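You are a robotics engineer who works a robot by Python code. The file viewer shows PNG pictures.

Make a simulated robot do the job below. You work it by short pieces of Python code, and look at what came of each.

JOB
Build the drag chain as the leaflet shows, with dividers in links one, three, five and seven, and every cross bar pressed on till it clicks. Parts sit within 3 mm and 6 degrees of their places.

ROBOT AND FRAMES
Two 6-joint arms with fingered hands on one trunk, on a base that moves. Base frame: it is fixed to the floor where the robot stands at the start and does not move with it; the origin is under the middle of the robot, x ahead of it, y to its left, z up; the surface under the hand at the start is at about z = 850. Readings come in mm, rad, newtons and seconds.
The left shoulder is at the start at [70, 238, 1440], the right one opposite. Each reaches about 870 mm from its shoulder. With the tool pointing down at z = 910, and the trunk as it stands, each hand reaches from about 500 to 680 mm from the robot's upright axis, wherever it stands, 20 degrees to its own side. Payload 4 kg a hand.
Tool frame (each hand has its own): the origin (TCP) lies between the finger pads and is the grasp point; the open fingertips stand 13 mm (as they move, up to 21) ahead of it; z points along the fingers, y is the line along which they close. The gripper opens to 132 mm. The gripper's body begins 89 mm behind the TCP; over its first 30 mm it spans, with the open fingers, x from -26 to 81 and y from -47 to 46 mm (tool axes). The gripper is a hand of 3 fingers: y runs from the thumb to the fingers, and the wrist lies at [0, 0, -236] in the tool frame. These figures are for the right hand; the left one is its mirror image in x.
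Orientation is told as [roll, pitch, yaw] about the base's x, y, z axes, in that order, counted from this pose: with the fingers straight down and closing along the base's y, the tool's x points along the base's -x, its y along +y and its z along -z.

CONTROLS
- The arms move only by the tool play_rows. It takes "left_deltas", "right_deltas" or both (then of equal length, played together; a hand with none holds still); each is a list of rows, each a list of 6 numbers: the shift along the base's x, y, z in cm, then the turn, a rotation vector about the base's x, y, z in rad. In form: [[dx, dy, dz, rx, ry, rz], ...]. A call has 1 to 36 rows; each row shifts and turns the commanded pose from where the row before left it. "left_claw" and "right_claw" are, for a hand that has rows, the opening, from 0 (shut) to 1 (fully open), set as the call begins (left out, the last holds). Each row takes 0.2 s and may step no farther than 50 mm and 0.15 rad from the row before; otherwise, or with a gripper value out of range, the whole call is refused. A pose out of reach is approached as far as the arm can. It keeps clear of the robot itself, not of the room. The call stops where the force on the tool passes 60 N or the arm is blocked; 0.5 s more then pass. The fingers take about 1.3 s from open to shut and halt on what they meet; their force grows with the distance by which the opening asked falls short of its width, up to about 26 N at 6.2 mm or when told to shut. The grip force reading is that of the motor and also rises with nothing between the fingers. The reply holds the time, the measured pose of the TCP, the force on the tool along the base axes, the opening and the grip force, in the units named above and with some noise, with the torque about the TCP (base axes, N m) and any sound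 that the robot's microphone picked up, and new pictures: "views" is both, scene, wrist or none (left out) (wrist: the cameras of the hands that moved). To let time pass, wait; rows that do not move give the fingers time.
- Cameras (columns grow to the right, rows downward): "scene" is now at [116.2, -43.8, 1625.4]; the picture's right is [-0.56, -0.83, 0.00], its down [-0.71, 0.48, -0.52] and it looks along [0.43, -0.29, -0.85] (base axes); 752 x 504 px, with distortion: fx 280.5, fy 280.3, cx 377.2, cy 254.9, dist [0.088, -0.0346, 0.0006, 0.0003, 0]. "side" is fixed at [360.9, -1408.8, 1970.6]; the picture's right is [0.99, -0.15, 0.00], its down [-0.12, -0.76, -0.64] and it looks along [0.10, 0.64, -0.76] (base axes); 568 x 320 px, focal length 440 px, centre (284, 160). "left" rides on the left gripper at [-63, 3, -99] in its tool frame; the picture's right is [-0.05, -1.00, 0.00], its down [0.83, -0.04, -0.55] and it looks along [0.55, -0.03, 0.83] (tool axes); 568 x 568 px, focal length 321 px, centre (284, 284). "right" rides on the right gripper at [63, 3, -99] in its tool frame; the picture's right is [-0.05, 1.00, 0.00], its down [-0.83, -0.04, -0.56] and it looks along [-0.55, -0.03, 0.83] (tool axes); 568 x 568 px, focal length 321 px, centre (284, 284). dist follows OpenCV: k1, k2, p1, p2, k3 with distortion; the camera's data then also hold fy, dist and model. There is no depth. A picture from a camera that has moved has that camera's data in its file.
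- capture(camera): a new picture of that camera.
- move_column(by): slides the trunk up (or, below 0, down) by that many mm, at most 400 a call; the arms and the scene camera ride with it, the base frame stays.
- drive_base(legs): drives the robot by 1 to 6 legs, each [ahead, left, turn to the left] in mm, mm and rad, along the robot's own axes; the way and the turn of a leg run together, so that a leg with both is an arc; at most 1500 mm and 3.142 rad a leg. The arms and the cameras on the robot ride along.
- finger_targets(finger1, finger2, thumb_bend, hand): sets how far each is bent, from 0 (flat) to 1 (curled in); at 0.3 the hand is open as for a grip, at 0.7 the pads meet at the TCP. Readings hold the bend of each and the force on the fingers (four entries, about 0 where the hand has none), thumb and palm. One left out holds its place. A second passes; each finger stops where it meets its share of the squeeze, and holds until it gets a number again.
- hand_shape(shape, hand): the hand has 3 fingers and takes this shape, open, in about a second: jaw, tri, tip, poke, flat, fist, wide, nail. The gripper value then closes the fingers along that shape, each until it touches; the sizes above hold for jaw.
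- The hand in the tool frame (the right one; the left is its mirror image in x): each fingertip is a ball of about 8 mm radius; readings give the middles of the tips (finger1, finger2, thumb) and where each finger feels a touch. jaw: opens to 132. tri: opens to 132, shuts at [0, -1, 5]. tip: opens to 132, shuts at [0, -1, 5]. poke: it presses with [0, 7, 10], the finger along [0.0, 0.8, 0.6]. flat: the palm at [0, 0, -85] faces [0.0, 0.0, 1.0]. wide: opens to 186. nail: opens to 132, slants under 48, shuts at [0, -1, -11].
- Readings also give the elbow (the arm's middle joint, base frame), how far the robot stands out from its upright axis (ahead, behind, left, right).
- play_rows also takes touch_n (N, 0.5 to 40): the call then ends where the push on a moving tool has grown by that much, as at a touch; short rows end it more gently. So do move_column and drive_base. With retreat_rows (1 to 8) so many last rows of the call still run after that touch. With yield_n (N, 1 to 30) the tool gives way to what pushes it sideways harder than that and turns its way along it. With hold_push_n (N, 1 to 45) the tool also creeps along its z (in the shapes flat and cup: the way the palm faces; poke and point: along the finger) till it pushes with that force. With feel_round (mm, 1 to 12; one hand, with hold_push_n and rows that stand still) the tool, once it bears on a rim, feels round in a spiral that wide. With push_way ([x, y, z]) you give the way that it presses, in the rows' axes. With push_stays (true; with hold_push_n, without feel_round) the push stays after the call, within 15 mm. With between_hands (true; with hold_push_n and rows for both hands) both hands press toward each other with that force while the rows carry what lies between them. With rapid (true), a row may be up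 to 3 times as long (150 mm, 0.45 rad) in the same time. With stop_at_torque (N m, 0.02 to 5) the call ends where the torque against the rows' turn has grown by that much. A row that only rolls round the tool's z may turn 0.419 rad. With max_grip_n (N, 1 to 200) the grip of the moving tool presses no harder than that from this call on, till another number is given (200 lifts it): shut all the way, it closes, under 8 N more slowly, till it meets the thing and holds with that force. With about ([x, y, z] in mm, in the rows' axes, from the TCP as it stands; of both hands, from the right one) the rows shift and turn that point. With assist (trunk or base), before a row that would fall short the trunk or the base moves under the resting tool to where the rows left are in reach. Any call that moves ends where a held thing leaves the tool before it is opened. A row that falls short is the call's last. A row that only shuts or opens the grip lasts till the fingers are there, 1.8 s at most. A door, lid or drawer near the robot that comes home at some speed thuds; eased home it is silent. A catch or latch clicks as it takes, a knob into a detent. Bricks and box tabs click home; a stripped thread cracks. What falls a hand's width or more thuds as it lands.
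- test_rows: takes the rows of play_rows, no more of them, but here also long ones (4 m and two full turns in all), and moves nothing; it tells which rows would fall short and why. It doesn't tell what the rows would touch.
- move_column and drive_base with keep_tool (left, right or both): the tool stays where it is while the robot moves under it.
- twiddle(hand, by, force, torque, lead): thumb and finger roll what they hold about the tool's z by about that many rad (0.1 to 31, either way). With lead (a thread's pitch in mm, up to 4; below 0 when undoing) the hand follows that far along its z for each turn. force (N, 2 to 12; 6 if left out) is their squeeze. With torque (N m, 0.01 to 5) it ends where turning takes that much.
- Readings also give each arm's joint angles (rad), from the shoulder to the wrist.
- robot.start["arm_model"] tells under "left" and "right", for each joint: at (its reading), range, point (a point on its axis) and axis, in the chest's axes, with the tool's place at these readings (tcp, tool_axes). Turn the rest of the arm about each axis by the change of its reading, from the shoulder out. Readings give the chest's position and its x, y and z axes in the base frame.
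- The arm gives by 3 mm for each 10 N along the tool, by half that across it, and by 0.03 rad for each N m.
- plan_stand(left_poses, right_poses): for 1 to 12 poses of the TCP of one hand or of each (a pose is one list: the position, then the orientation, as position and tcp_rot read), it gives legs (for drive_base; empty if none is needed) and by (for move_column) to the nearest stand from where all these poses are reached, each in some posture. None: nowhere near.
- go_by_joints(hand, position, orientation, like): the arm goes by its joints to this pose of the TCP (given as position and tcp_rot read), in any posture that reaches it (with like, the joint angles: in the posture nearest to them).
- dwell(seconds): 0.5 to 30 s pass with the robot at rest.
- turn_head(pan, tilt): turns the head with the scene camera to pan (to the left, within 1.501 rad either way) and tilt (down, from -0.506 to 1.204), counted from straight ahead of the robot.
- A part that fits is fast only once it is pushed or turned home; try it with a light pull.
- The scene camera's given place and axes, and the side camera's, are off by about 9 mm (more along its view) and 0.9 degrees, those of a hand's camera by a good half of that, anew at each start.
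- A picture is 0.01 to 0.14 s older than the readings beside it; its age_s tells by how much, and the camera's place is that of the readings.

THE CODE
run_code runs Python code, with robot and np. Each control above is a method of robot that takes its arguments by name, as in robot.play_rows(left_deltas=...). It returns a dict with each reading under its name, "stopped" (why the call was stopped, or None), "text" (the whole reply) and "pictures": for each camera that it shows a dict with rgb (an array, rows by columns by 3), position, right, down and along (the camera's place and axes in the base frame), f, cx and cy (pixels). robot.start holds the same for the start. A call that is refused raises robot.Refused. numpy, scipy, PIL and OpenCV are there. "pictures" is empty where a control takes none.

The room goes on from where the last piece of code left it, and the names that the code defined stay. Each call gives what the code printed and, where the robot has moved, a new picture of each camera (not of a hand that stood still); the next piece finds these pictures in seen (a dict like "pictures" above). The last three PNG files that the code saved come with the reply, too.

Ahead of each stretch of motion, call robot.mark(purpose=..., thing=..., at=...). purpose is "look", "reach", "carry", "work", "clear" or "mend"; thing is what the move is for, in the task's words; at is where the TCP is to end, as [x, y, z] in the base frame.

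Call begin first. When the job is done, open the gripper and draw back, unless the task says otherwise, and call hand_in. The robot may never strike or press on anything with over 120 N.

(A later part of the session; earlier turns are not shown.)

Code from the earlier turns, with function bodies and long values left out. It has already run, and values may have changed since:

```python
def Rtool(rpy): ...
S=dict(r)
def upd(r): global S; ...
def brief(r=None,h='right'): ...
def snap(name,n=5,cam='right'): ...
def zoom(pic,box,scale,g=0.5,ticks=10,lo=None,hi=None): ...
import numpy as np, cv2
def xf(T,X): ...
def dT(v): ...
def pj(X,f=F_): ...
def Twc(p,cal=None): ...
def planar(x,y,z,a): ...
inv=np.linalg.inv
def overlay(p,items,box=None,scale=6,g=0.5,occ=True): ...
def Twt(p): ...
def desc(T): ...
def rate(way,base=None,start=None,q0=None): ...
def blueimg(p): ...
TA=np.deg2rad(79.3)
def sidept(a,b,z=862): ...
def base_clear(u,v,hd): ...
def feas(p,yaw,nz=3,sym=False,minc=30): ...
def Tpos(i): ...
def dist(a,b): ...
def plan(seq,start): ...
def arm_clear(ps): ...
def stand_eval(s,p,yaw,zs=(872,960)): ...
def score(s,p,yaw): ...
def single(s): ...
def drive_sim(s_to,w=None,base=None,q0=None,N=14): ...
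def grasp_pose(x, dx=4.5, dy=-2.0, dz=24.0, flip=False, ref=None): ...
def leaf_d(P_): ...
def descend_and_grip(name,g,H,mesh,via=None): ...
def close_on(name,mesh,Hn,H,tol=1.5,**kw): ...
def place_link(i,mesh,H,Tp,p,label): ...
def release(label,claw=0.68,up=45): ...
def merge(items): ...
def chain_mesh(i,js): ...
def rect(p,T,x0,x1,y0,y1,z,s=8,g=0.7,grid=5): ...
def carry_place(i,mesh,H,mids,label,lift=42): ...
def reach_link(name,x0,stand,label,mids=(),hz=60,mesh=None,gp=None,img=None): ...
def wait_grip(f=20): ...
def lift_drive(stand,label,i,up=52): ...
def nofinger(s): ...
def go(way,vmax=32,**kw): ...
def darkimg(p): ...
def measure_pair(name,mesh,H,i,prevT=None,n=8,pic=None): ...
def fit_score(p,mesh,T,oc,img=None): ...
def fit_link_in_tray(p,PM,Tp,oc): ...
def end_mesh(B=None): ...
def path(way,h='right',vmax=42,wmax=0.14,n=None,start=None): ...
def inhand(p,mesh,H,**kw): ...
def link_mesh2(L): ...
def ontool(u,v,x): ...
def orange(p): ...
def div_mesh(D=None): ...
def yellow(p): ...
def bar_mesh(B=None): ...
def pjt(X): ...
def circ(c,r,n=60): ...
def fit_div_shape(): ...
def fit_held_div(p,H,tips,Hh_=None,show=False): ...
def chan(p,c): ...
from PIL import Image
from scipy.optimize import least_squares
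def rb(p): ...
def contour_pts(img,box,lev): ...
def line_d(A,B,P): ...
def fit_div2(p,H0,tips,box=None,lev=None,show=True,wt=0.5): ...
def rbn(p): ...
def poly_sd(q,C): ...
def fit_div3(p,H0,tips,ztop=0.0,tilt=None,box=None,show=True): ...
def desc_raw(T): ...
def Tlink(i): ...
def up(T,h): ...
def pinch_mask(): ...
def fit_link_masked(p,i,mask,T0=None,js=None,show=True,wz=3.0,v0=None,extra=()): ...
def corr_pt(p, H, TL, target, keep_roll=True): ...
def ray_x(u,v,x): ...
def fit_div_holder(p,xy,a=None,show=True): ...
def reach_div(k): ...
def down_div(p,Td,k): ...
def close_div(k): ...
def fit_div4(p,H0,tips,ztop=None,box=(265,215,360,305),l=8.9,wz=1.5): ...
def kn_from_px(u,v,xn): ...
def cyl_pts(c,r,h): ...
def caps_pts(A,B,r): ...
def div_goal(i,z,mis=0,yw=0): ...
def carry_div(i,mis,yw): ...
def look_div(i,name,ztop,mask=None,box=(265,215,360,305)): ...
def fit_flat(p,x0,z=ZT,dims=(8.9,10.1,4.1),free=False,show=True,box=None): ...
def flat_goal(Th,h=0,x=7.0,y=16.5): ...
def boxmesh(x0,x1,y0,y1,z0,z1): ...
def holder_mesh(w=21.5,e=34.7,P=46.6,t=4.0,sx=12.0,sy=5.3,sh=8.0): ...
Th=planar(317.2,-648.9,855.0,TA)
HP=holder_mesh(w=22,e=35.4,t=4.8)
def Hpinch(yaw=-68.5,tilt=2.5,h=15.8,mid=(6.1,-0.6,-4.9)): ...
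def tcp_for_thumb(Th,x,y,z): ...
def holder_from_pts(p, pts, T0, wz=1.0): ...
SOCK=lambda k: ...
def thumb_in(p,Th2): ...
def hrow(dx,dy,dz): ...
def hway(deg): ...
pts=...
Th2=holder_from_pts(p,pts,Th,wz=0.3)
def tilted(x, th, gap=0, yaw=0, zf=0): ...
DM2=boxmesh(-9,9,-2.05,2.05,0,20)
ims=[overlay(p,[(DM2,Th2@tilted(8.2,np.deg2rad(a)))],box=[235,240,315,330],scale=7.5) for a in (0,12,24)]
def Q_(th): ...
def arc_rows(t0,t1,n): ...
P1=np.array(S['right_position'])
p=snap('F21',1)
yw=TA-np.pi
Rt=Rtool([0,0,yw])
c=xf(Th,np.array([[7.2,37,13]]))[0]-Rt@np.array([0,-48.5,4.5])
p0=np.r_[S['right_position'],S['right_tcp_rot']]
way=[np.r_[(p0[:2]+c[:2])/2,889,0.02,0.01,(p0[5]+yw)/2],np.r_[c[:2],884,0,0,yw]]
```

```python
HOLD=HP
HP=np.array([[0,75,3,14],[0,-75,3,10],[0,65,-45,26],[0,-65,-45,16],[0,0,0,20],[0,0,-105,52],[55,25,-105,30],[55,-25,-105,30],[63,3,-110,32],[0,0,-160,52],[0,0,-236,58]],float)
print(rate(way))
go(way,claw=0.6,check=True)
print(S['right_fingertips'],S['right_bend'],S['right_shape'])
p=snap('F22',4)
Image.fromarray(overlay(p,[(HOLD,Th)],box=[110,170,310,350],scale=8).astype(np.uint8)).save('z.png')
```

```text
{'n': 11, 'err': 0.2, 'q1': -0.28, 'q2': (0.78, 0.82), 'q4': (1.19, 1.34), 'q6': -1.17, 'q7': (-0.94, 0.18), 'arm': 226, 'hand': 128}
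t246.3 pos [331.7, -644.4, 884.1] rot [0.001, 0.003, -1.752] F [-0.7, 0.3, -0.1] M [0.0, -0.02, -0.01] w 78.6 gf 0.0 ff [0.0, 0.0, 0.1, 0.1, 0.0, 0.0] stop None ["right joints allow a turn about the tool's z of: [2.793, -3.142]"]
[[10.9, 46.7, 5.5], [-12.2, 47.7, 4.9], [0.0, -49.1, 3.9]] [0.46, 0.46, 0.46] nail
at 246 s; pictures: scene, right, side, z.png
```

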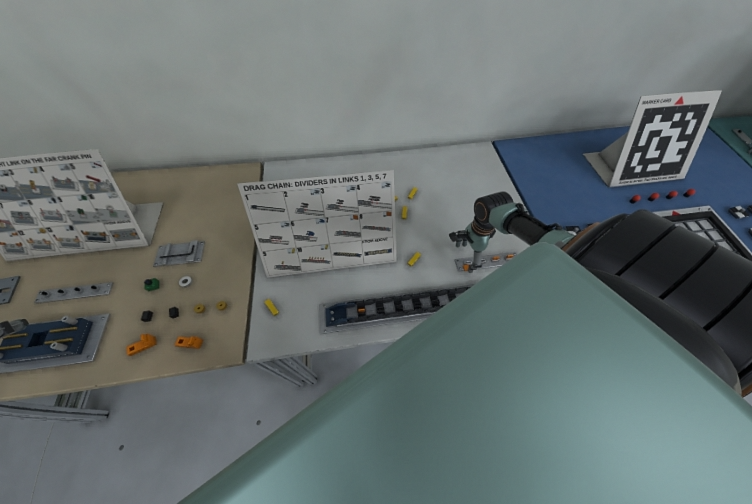

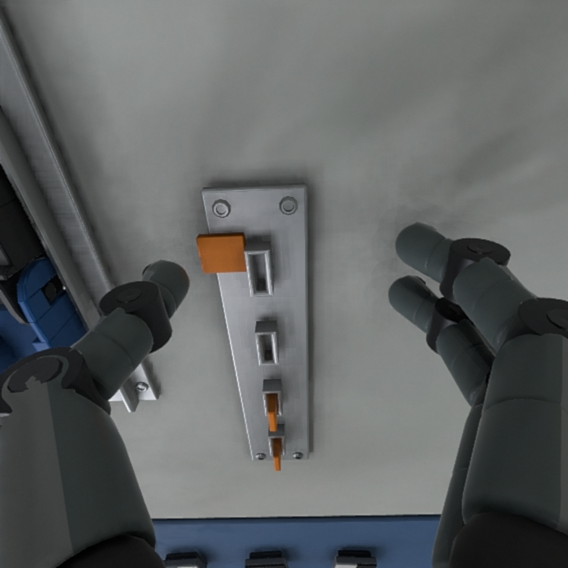

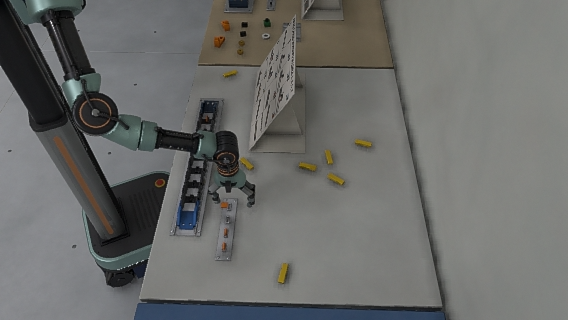

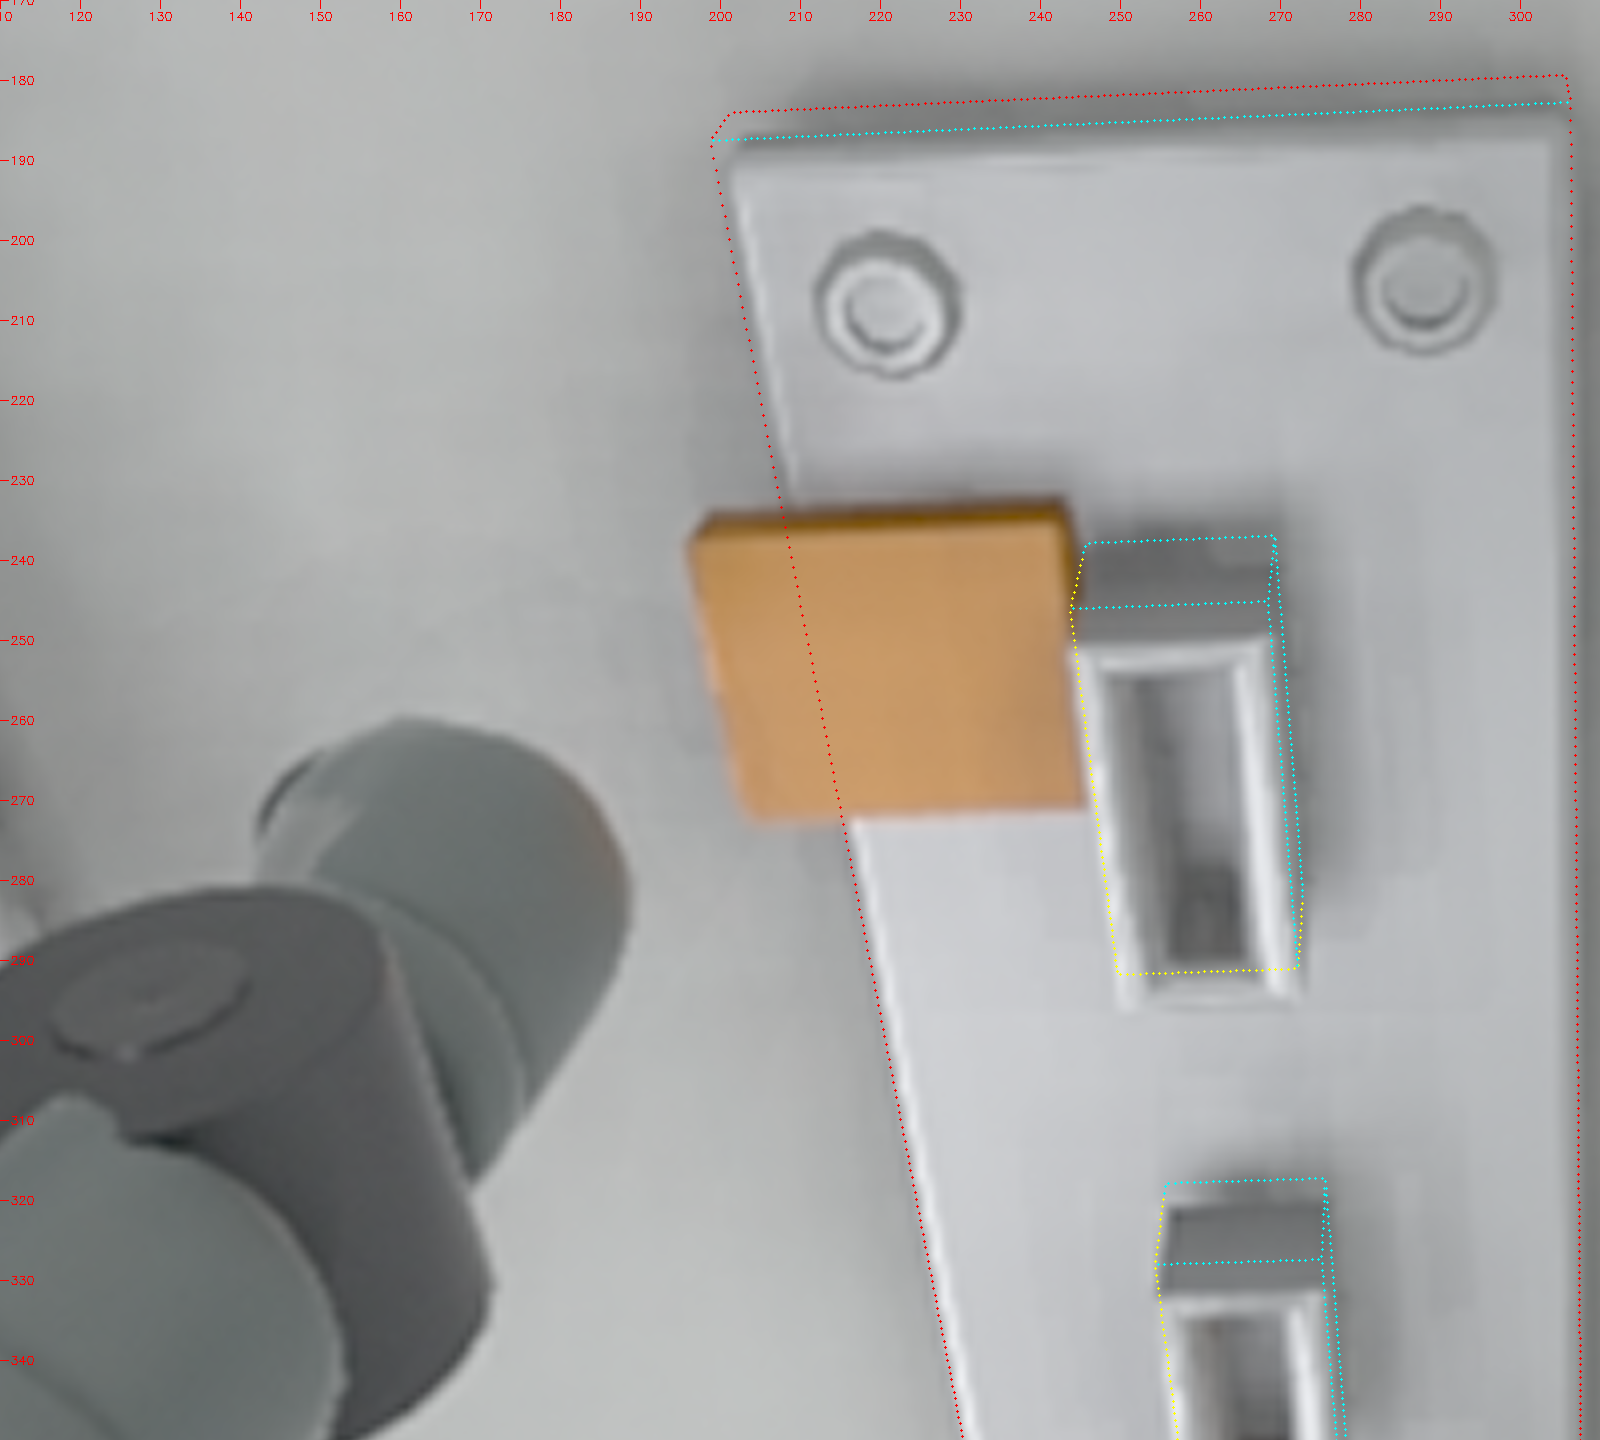

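```python
for z in (853,855,857):
    v=fit_flat(p,[303,-639,TA+np.pi/2],z=z,dims=(10,9,4.1),free=True)
v=fit_flat(p,[303,-639,TA+np.pi/2],z=855.5,dims=(10,9,4.1))
thumb_t=np.array([0,-48.7,4.0]); Tp=planar(v[0],v[1],855.5,TA)   # x along the holder, y toward the thumb
c=xf(inv(Tp)@Twt(p),thumb_t[None])[0]; print(c)
d=Tp[:3,:3]@(np.array([-0.6,10+8.6+1.5,8.5])-c); print(d)
ax=Th[:3,:3]@np.array([-0.02,0,0])   # fingers' side a little higher
rows=[list(np.r_[d[:2]/10,d[2]/20,ax]),[0,0,d[2]/20,0,0,0]]+[[0,0,-0.15,0,0,0]]*4
r=upd(robot.play_rows(right_deltas=rows,touch_n=2.0)); brief(); print(S['right_fingertips'],S.get('right_touch'))
p=snap('F23',3)
Image.fromarray(zoom(p,[120,220,300,350],9,0.6).astype(np.uint8)).save('z.png')
```

```text
flat [ 301.03 -641.33    2.94   10.02    8.64    4.21] deg 168.7 0.21
flat [ 301.72 -640.37    2.94    9.87    8.5     4.19] deg 168.7 0.21
flat [ 302.42 -639.42    2.94    9.71    8.35    4.17] deg 168.7 0.21
flat [ 301.95 -640.2     2.94    9.99    8.58    4.1 ] deg 168.5 0.23
[ 0.9  18.48 25.28]
[ -1.87  -1.18 -16.78]
t248.3 pos [329.2, -644.9, 863.1] rot [0.02, 0.0, -1.753] F [-0.3, -1.0, 0.6] M [0.0, 0.01, -0.02] w 78.6 gf 0.1 ff [0.0, 0.0, 0.0, 0.0, 0.1, 0.0] stop stopped in row 6 (right hand): the force on the tool changed by as much as was asked; the commanded pose now lies on the row's line, as far along as the tool got ["right joints allow a turn about the tool's z of: [2.793, -3.142]", "stopped in row 6 (right hand): the force on the tool changed by as much as was asked; the commanded pose now lies on the row's line, as far along as the tool got"]
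[[10.9, 46.7, 5.5], [-12.2, 47.7, 4.9], [0.0, -49.1, 3.9]] None
at 248 s; pictures: scene, right, side, z.png
```

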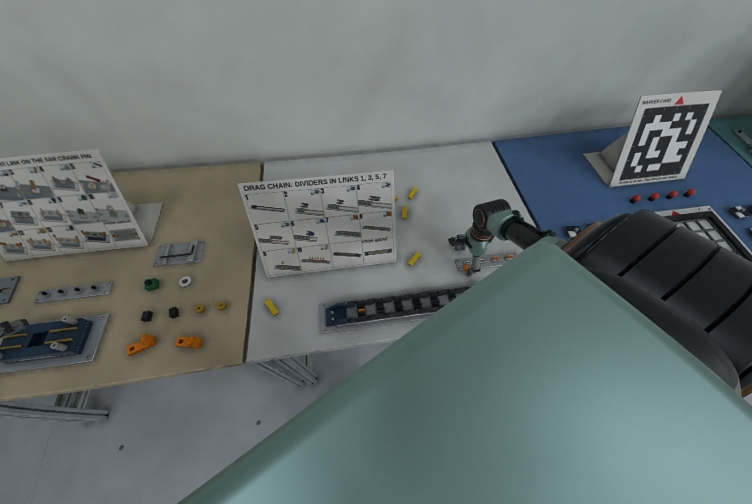

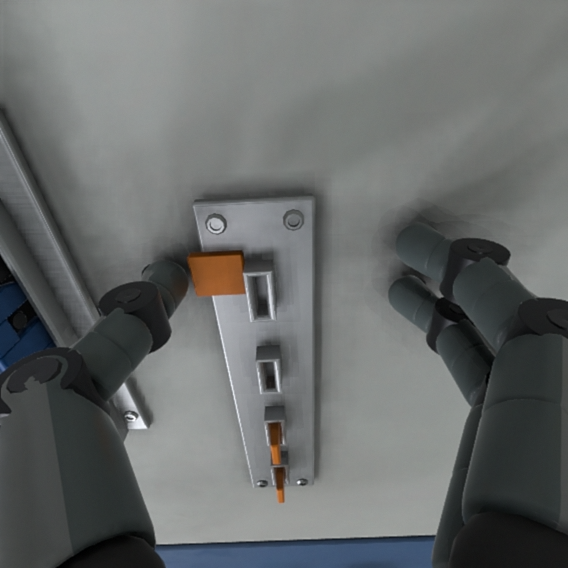

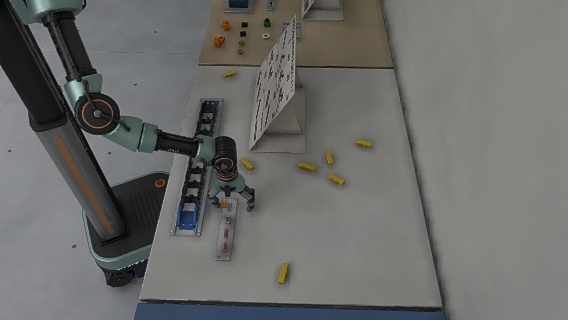

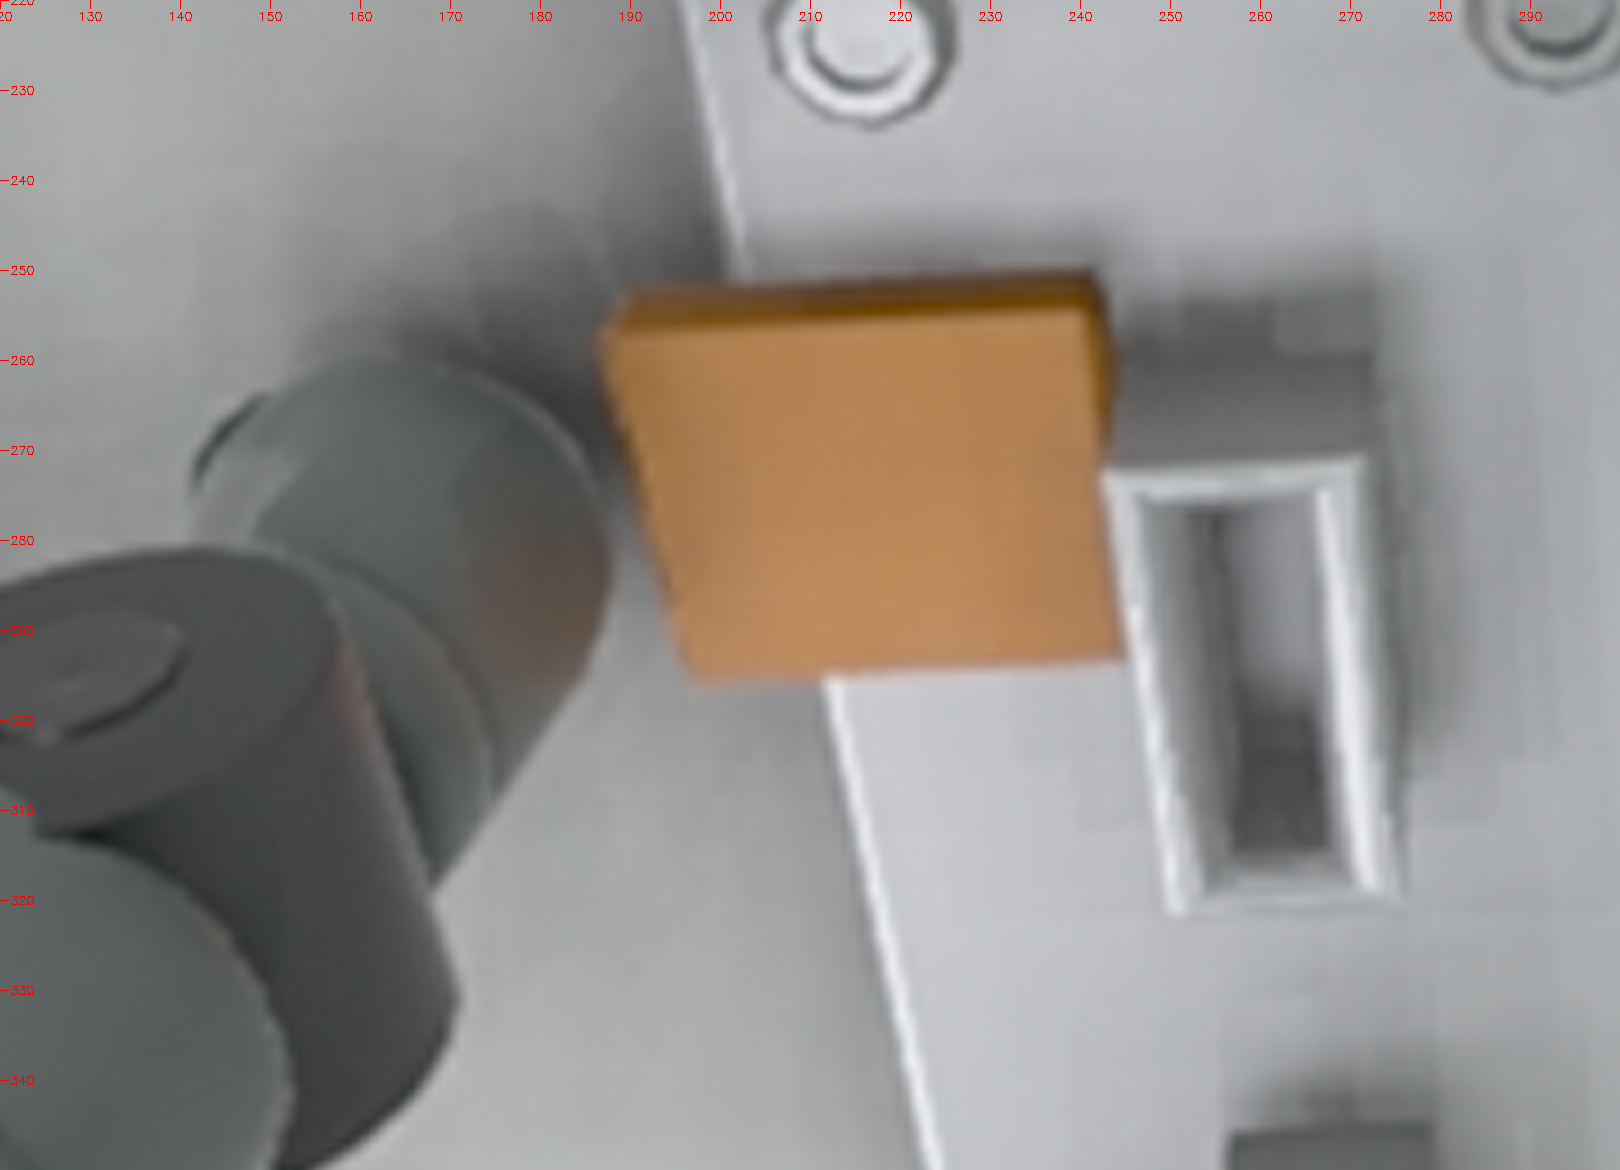

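```python
r=upd(robot.play_rows(right_deltas=[hrow(0,-1.3,0.5),hrow(0,-1.3,0),hrow(0,-1.2,0)])); brief(); print(S['right_fingertips'],S.get('right_touch'))
P1=np.array(S['right_position'])
p=snap('F24',1)
Image.fromarray(zoom(p,[120,220,300,350],9,0.6).astype(np.uint8)).save('z.png')
```

```text
t249.4 pos [331.8, -646.1, 865.4] rot [0.019, 0.0, -1.753] F [-0.6, -0.1, -0.3] M [0.0, -0.05, 0.0] w 79.2 gf 0.1 ff [0.0, 0.0, 0.0, 0.1, 1.0, 0.1] stop None ["right joints allow a turn about the tool's z of: [2.793, -3.142]"]
[[10.9, 46.7, 5.5], [-12.2, 47.7, 4.9], [0.8, -49.4, 4.3]] [None, None, [0.0, -42.0, 4.4]]
at 249 s; pictures: scene, right, side, z.png
```

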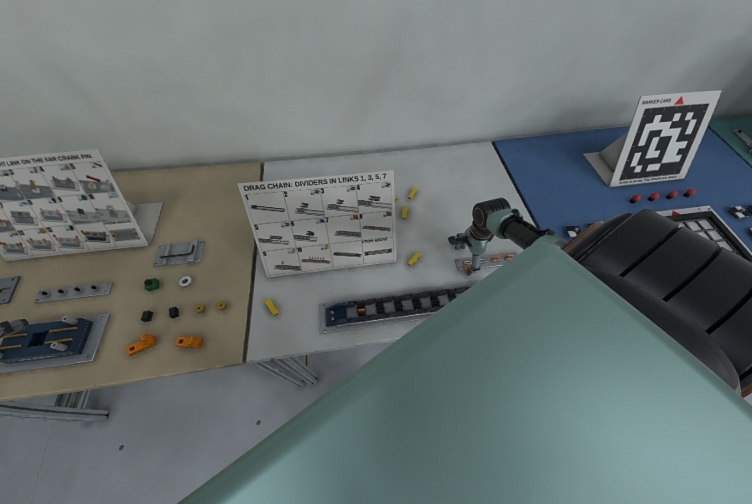

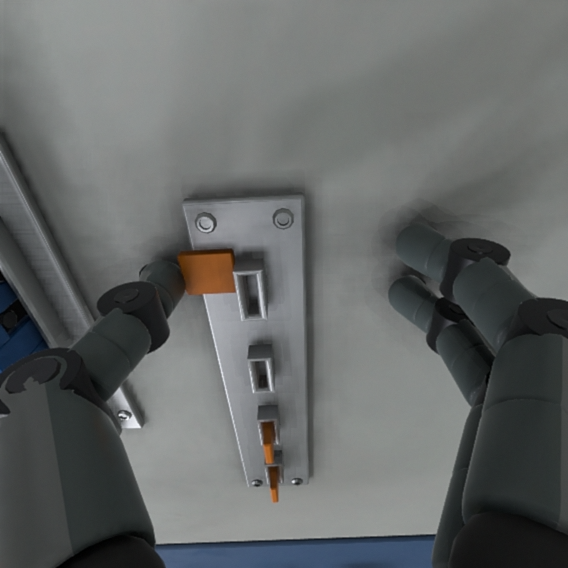

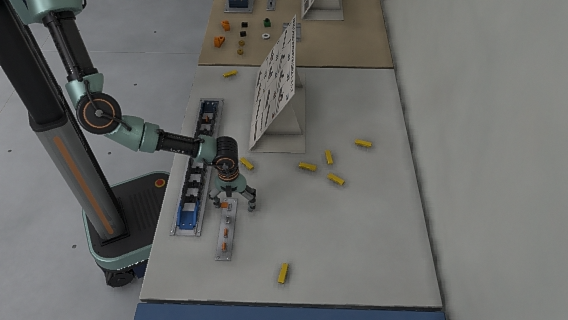

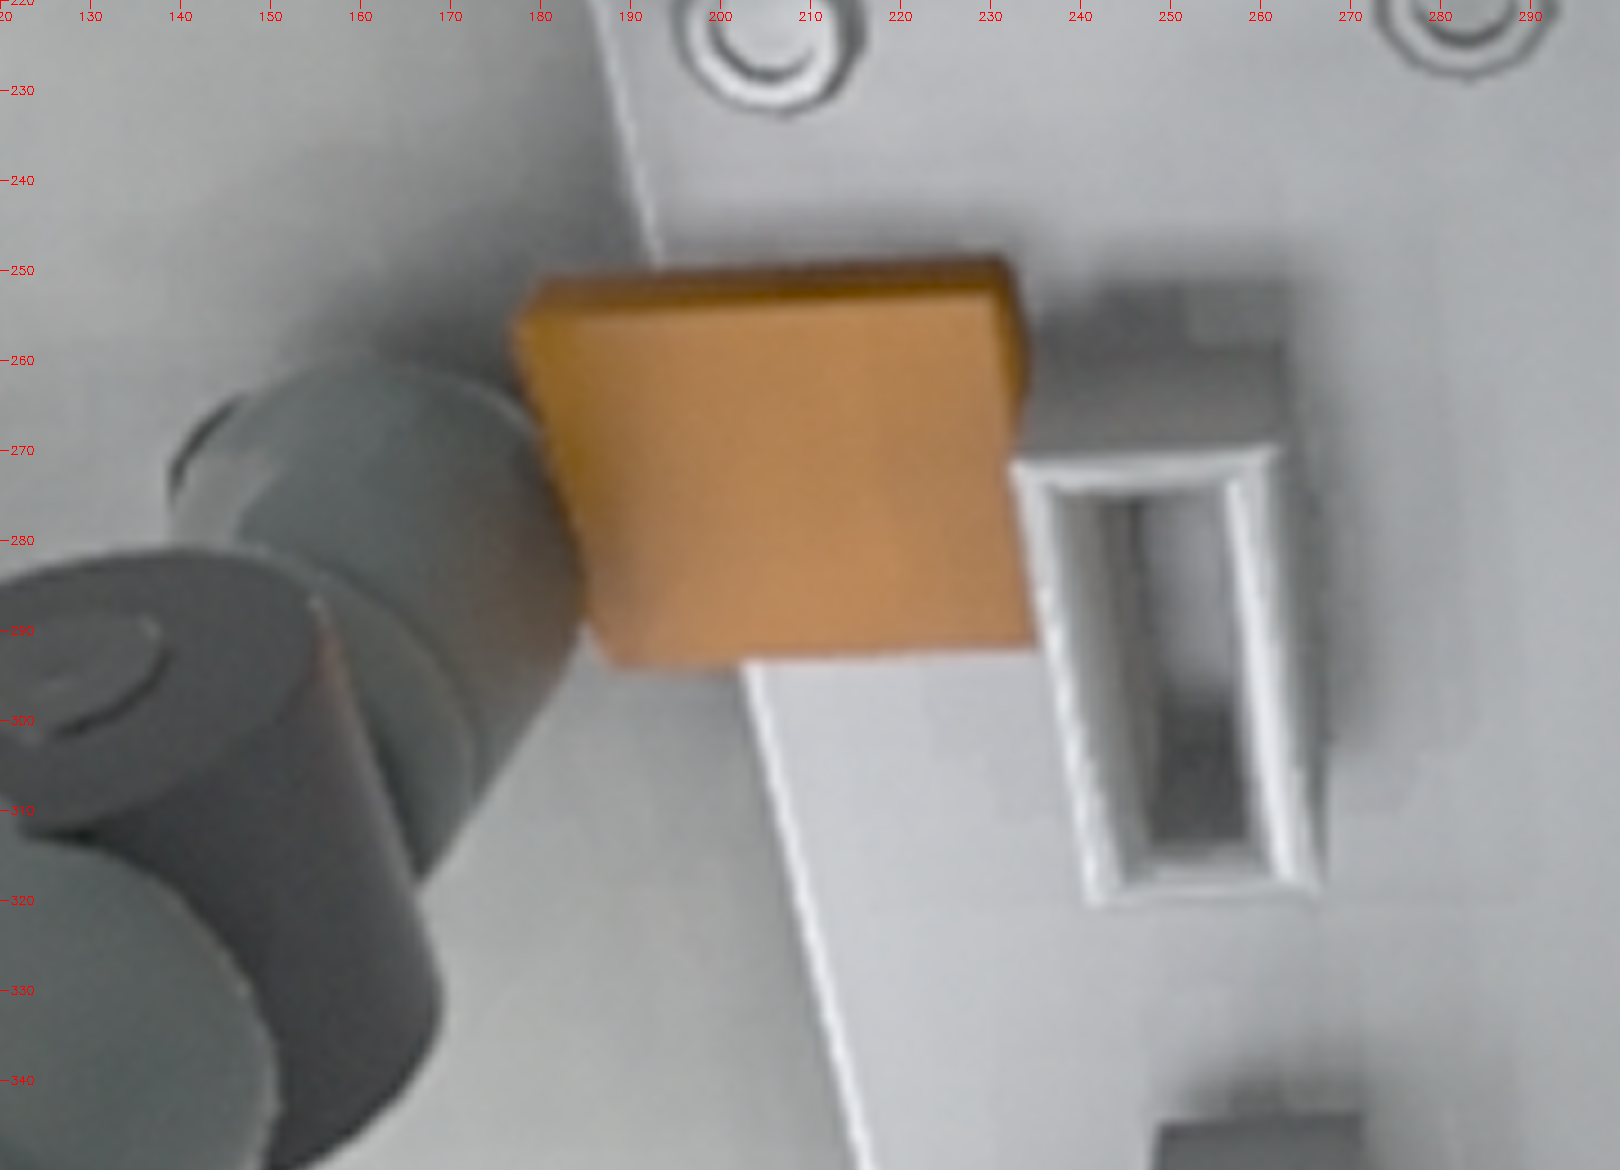

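```python
ARC=np.array([[26.5,3.5],[25.2,3.5],[24,3.7],[23.9,5.8],[23.8,8.1],[23.5,10.0],[23.0,11.8],[22.4,13.5],[21.7,15.1]])
r=upd(robot.play_rows(right_deltas=[hrow(0,a,b) for a,b in np.diff(ARC,axis=0)])); brief(); print(S['right_fingertips'],S.get('right_touch'))
print(Th[:3,:3].T@(np.array(S['right_position'])-P1))
p=snap('F25',1)
Image.fromarray(zoom(p,[120,220,300,350],9,0.6).astype(np.uint8)).save('z.png')
```

```text
t251.3 pos [335.8, -646.2, 876.3] rot [0.017, -0.001, -1.755] F [-3.0, 0.0, 2.1] M [0.02, 0.11, -0.01] w 78.6 gf 0.1 ff [0.0, 0.1, 0.0, 0.0, 3.9, 0.0] stop None ["right joints allow a turn about the tool's z of: [2.793, -3.142]"]
[[10.9, 46.7, 5.5], [-12.2, 47.7, 4.9], [0.6, -47.8, 4.5]] [None, None, [0.8, -42.6, 7.8]]
[ 0.64 -3.95 10.9 ]
at 252 s; pictures: scene, right, side, z.png
```

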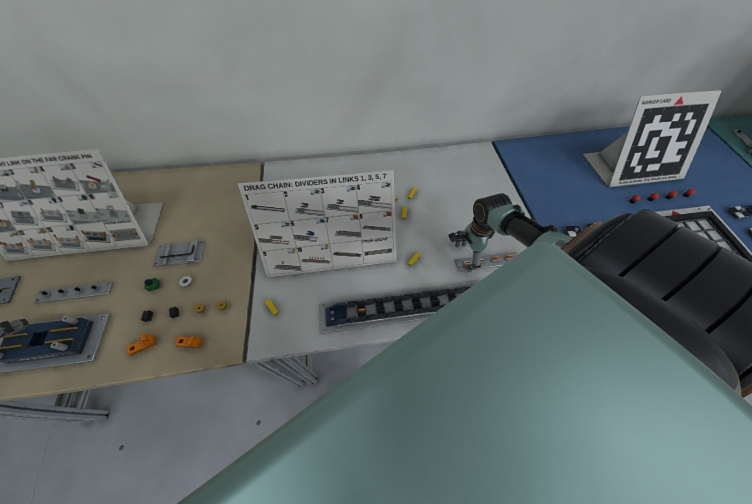

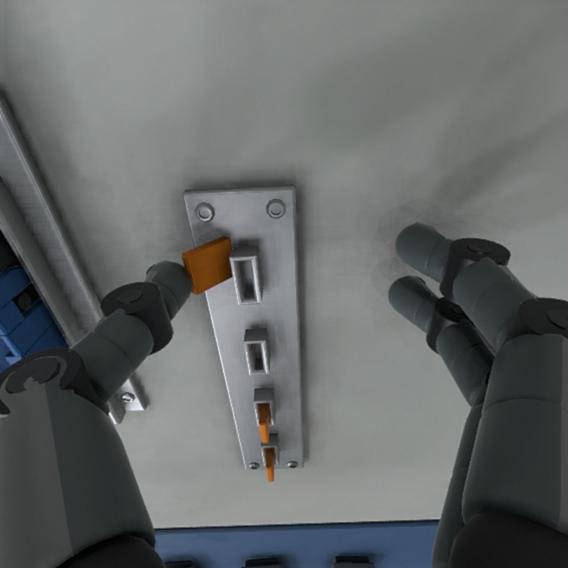

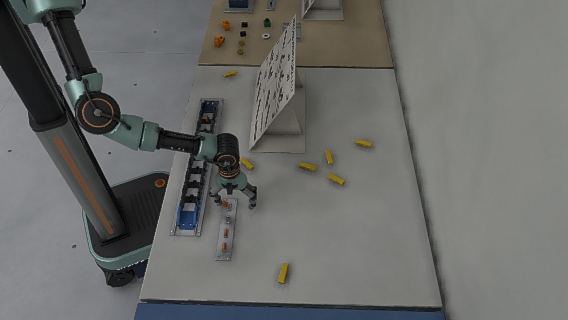

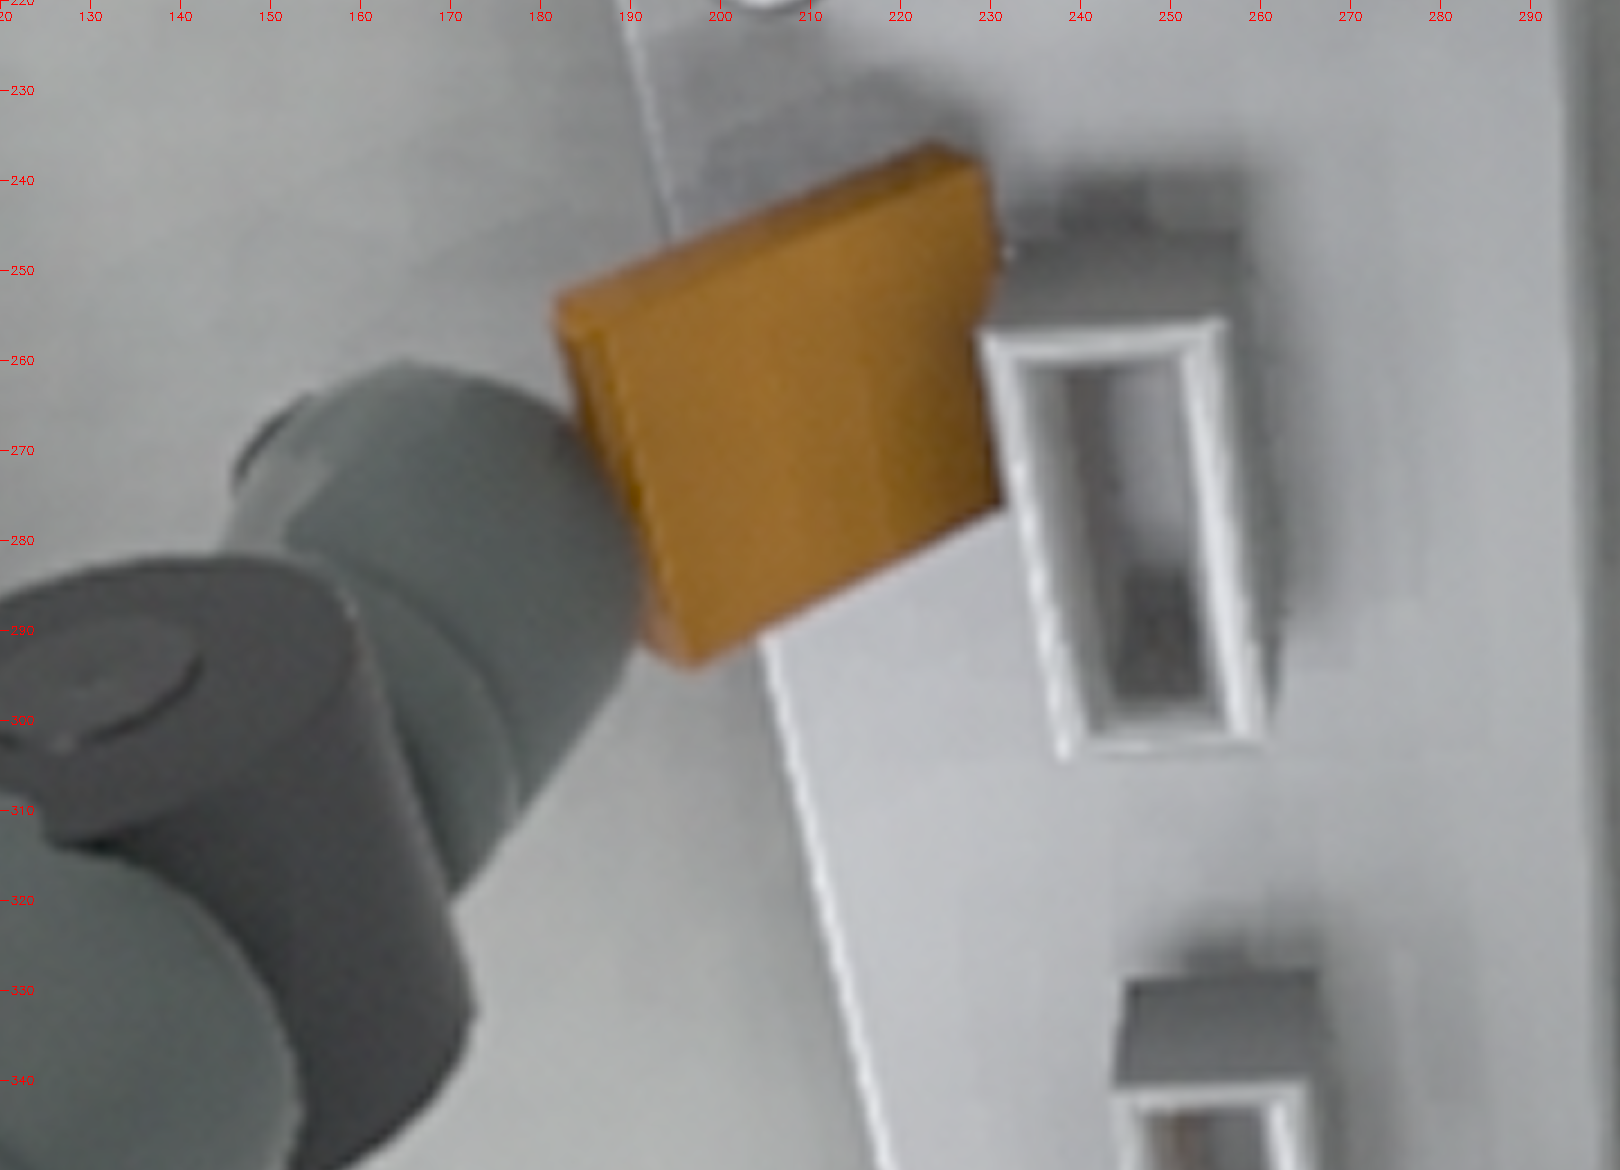

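```python
def B_(th): th=np.deg2rad(th); return np.array([20*np.cos(th)+4.1*np.sin(th),20*np.sin(th)])
q=np.array([B_(t)+np.array([0.4,-0.2])*(t-40)/28 for t in np.linspace(40,68,8)])
r=upd(robot.play_rows(right_deltas=[hrow(0,a,b) for a,b in np.diff(q,axis=0)])); brief(); print(S['right_fingertips'],S.get('right_touch'))
print(Th[:3,:3].T@(np.array(S['right_position'])-P1))
p=snap('F26',1)
Image.fromarray(zoom(p,[120,210,300,340],9,0.6).astype(np.uint8)).save('z.png')
```

```text
t253.4 pos [343.1, -649.8, 882.2] rot [0.019, -0.001, -1.755] F [-0.4, 0.7, -0.1] M [0.01, 0.0, 0.04] w 79.1 gf 0.0 ff [0.0, 0.1, 0.0, 0.0, 0.1, 0.0] stop None ["right joints allow a turn about the tool's z of: [2.793, -3.142]"]
[[10.9, 46.7, 5.5], [-12.2, 47.7, 4.9], [0.6, -47.8, 4.5]] None
[ -1.54 -11.79  16.8 ]
at 253 s; pictures: scene, right, side, z.png
```

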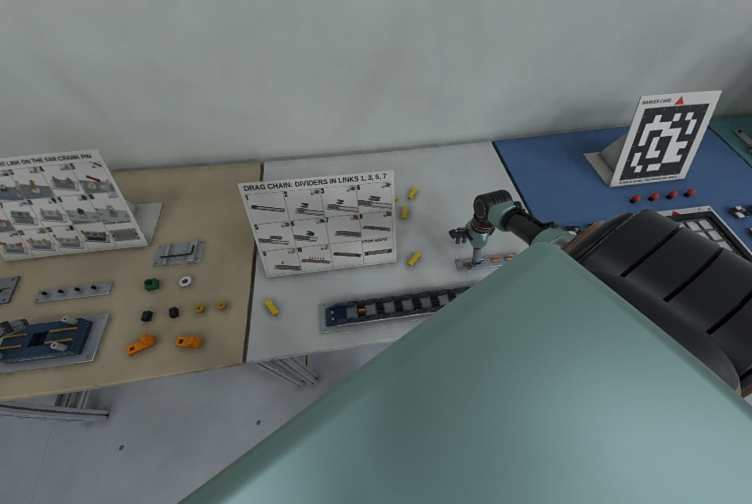

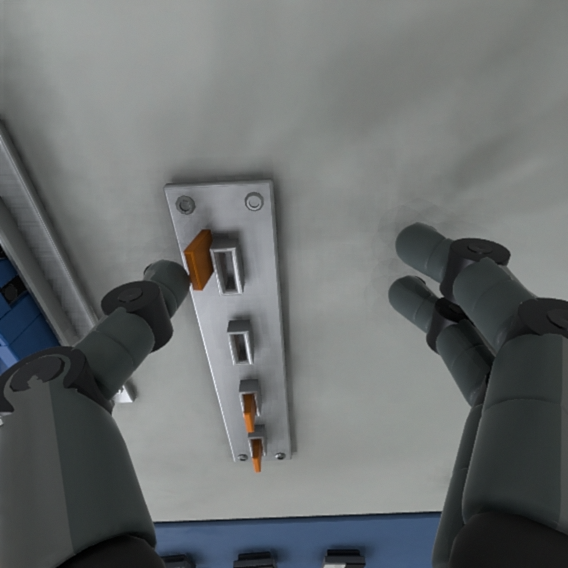

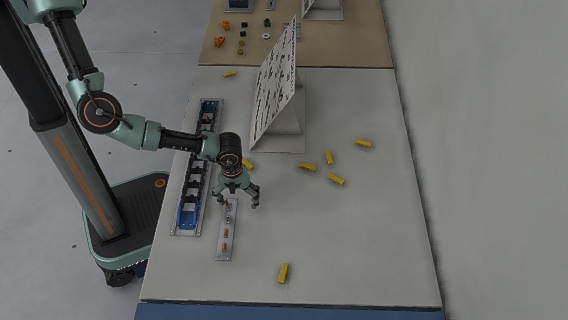

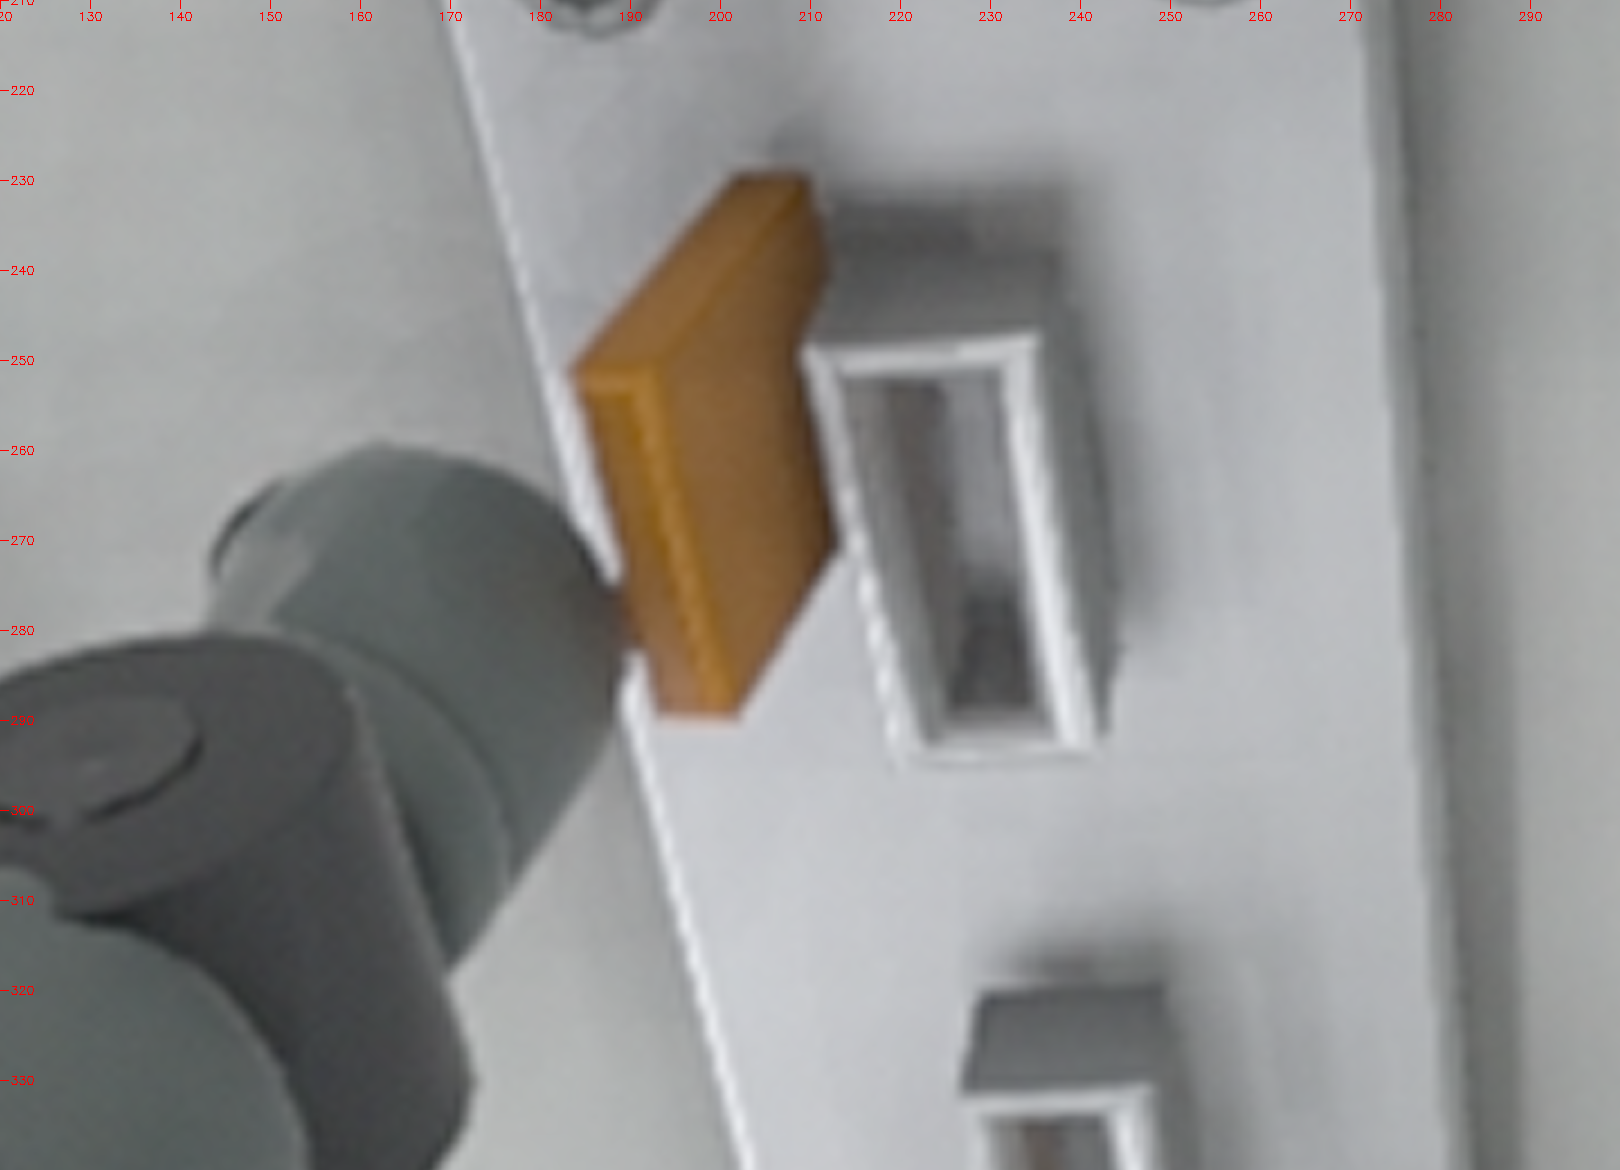

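```python
def fit_box6(p,T0,box,prior=(0.01,0.01,0.3,1,1,1),dims=(9,2.05,20),show=True,excl=None):
    d=rb(p); sub_=d[box[1]:box[3],box[0]:box[2]]; C=contour_pts(d,box,(np.percentile(sub_,93)+np.percentile(sub_,20))*0.42)[::4]
    if excl is not None: C=C[~excl(C)]
    K=np.array([[sx*dims[0],sy*dims[1],z] for sx in (-1,1) for sy in (-1,1) for z in (0,dims[2])]); Tcw=inv(Twc(p)); v=np.zeros(6)
    for fs in (3,1,0.4):
        def f(v):
            r=poly_sd(pj(xf(Tcw@T0@dT(v),K)),C)+0.15; return np.r_[np.sign(r)*fs*np.sqrt(np.log1p((r/fs)**2)),v*prior]
        o=least_squares(f,v,x_scale=[1,1,1,.03,.03,.03]); v=o.x
    if show: print('box',desc(inv(Th)@T0@dT(v)),np.median(np.abs(o.fun)).round(2))
    return T0@dT(v)
Tb=fit_box6(p,Th@tilted(6.5,np.deg2rad(78)),[175,220,222,298],prior=(0.01,0.01,1.0,1,100,20),excl=lambda C:(C[:,0]>208)&(C[:,1]>238))
print(xf(inv(Th)@Twt(p),np.array([[0.4,-48,4.3]])))
Image.fromarray(overlay(p,[(DM2,Tb)],box=[160,215,250,305],scale=12).astype(np.uint8)).save('z.png')
```

```text
box [ 5.96  9.32 -0.83 -6.22  0.25 -0.93] 0.28
[[ 4.35 21.56 22.13]]
at 253 s; pictures: z.png
```

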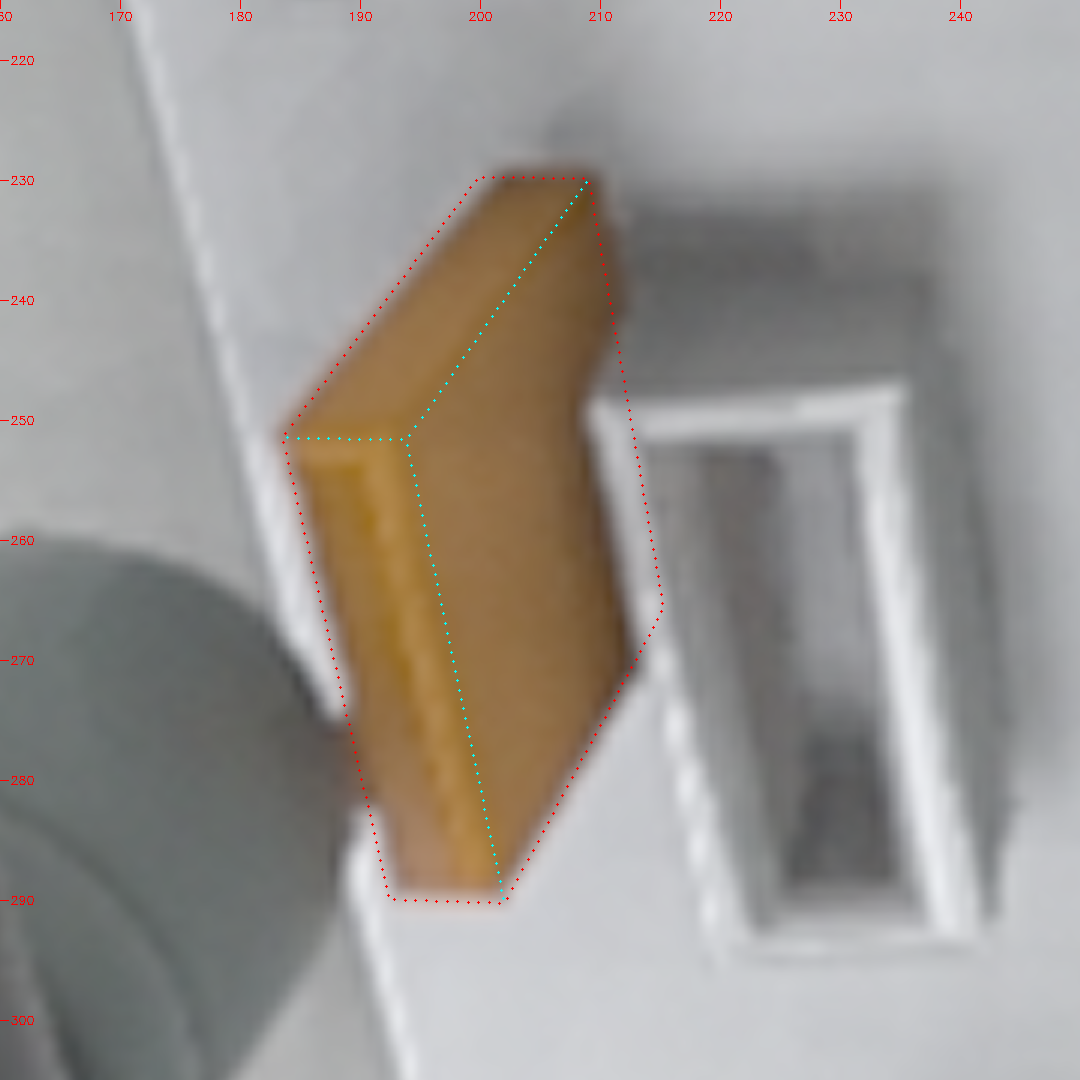

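```python
r=upd(robot.play_rows(right_deltas=[hrow(0,-0.8,0)]*3)); brief(); print(S['right_fingertips'],S.get('right_touch'))
p=snap('F27',3)
Tb=fit_box6(p,Th@tilted(6.0,np.deg2rad(88)),[170,220,222,298],prior=(0.01,0.01,1.0,1,100,20),excl=lambda C:(C[:,0]>202)&(C[:,1]>238))
print(xf(inv(Th)@Twt(p),np.array([[0.4,-48,4.3]])))
Image.fromarray(np.hstack([overlay(p,[(DM2,Tb)],box=[160,215,250,305],scale=10),zoom(p,[160,215,250,305],10,0.6)]).astype(np.uint8)).save('z.png')
```

```text
t254.2 pos [345.1, -649.7, 880.8] rot [0.019, -0.001, -1.755] F [-0.1, -0.5, 0.5] M [0.02, 0.01, -0.01] w 79.2 gf 0.0 ff [0.0, 0.1, 0.0, 0.1, 0.0, 0.0] stop None ["right joints allow a turn about the tool's z of: [2.793, -3.142]"]
[[10.9, 46.7, 5.5], [-12.2, 47.7, 4.9], [0.1, -49.1, 4.3]] None
box [ 7.27  8.66 -0.65 -1.66  0.44 -0.09] 0.27
[[ 5.59 19.69 20.76]]
at 254 s; pictures: scene, side, z.png
```

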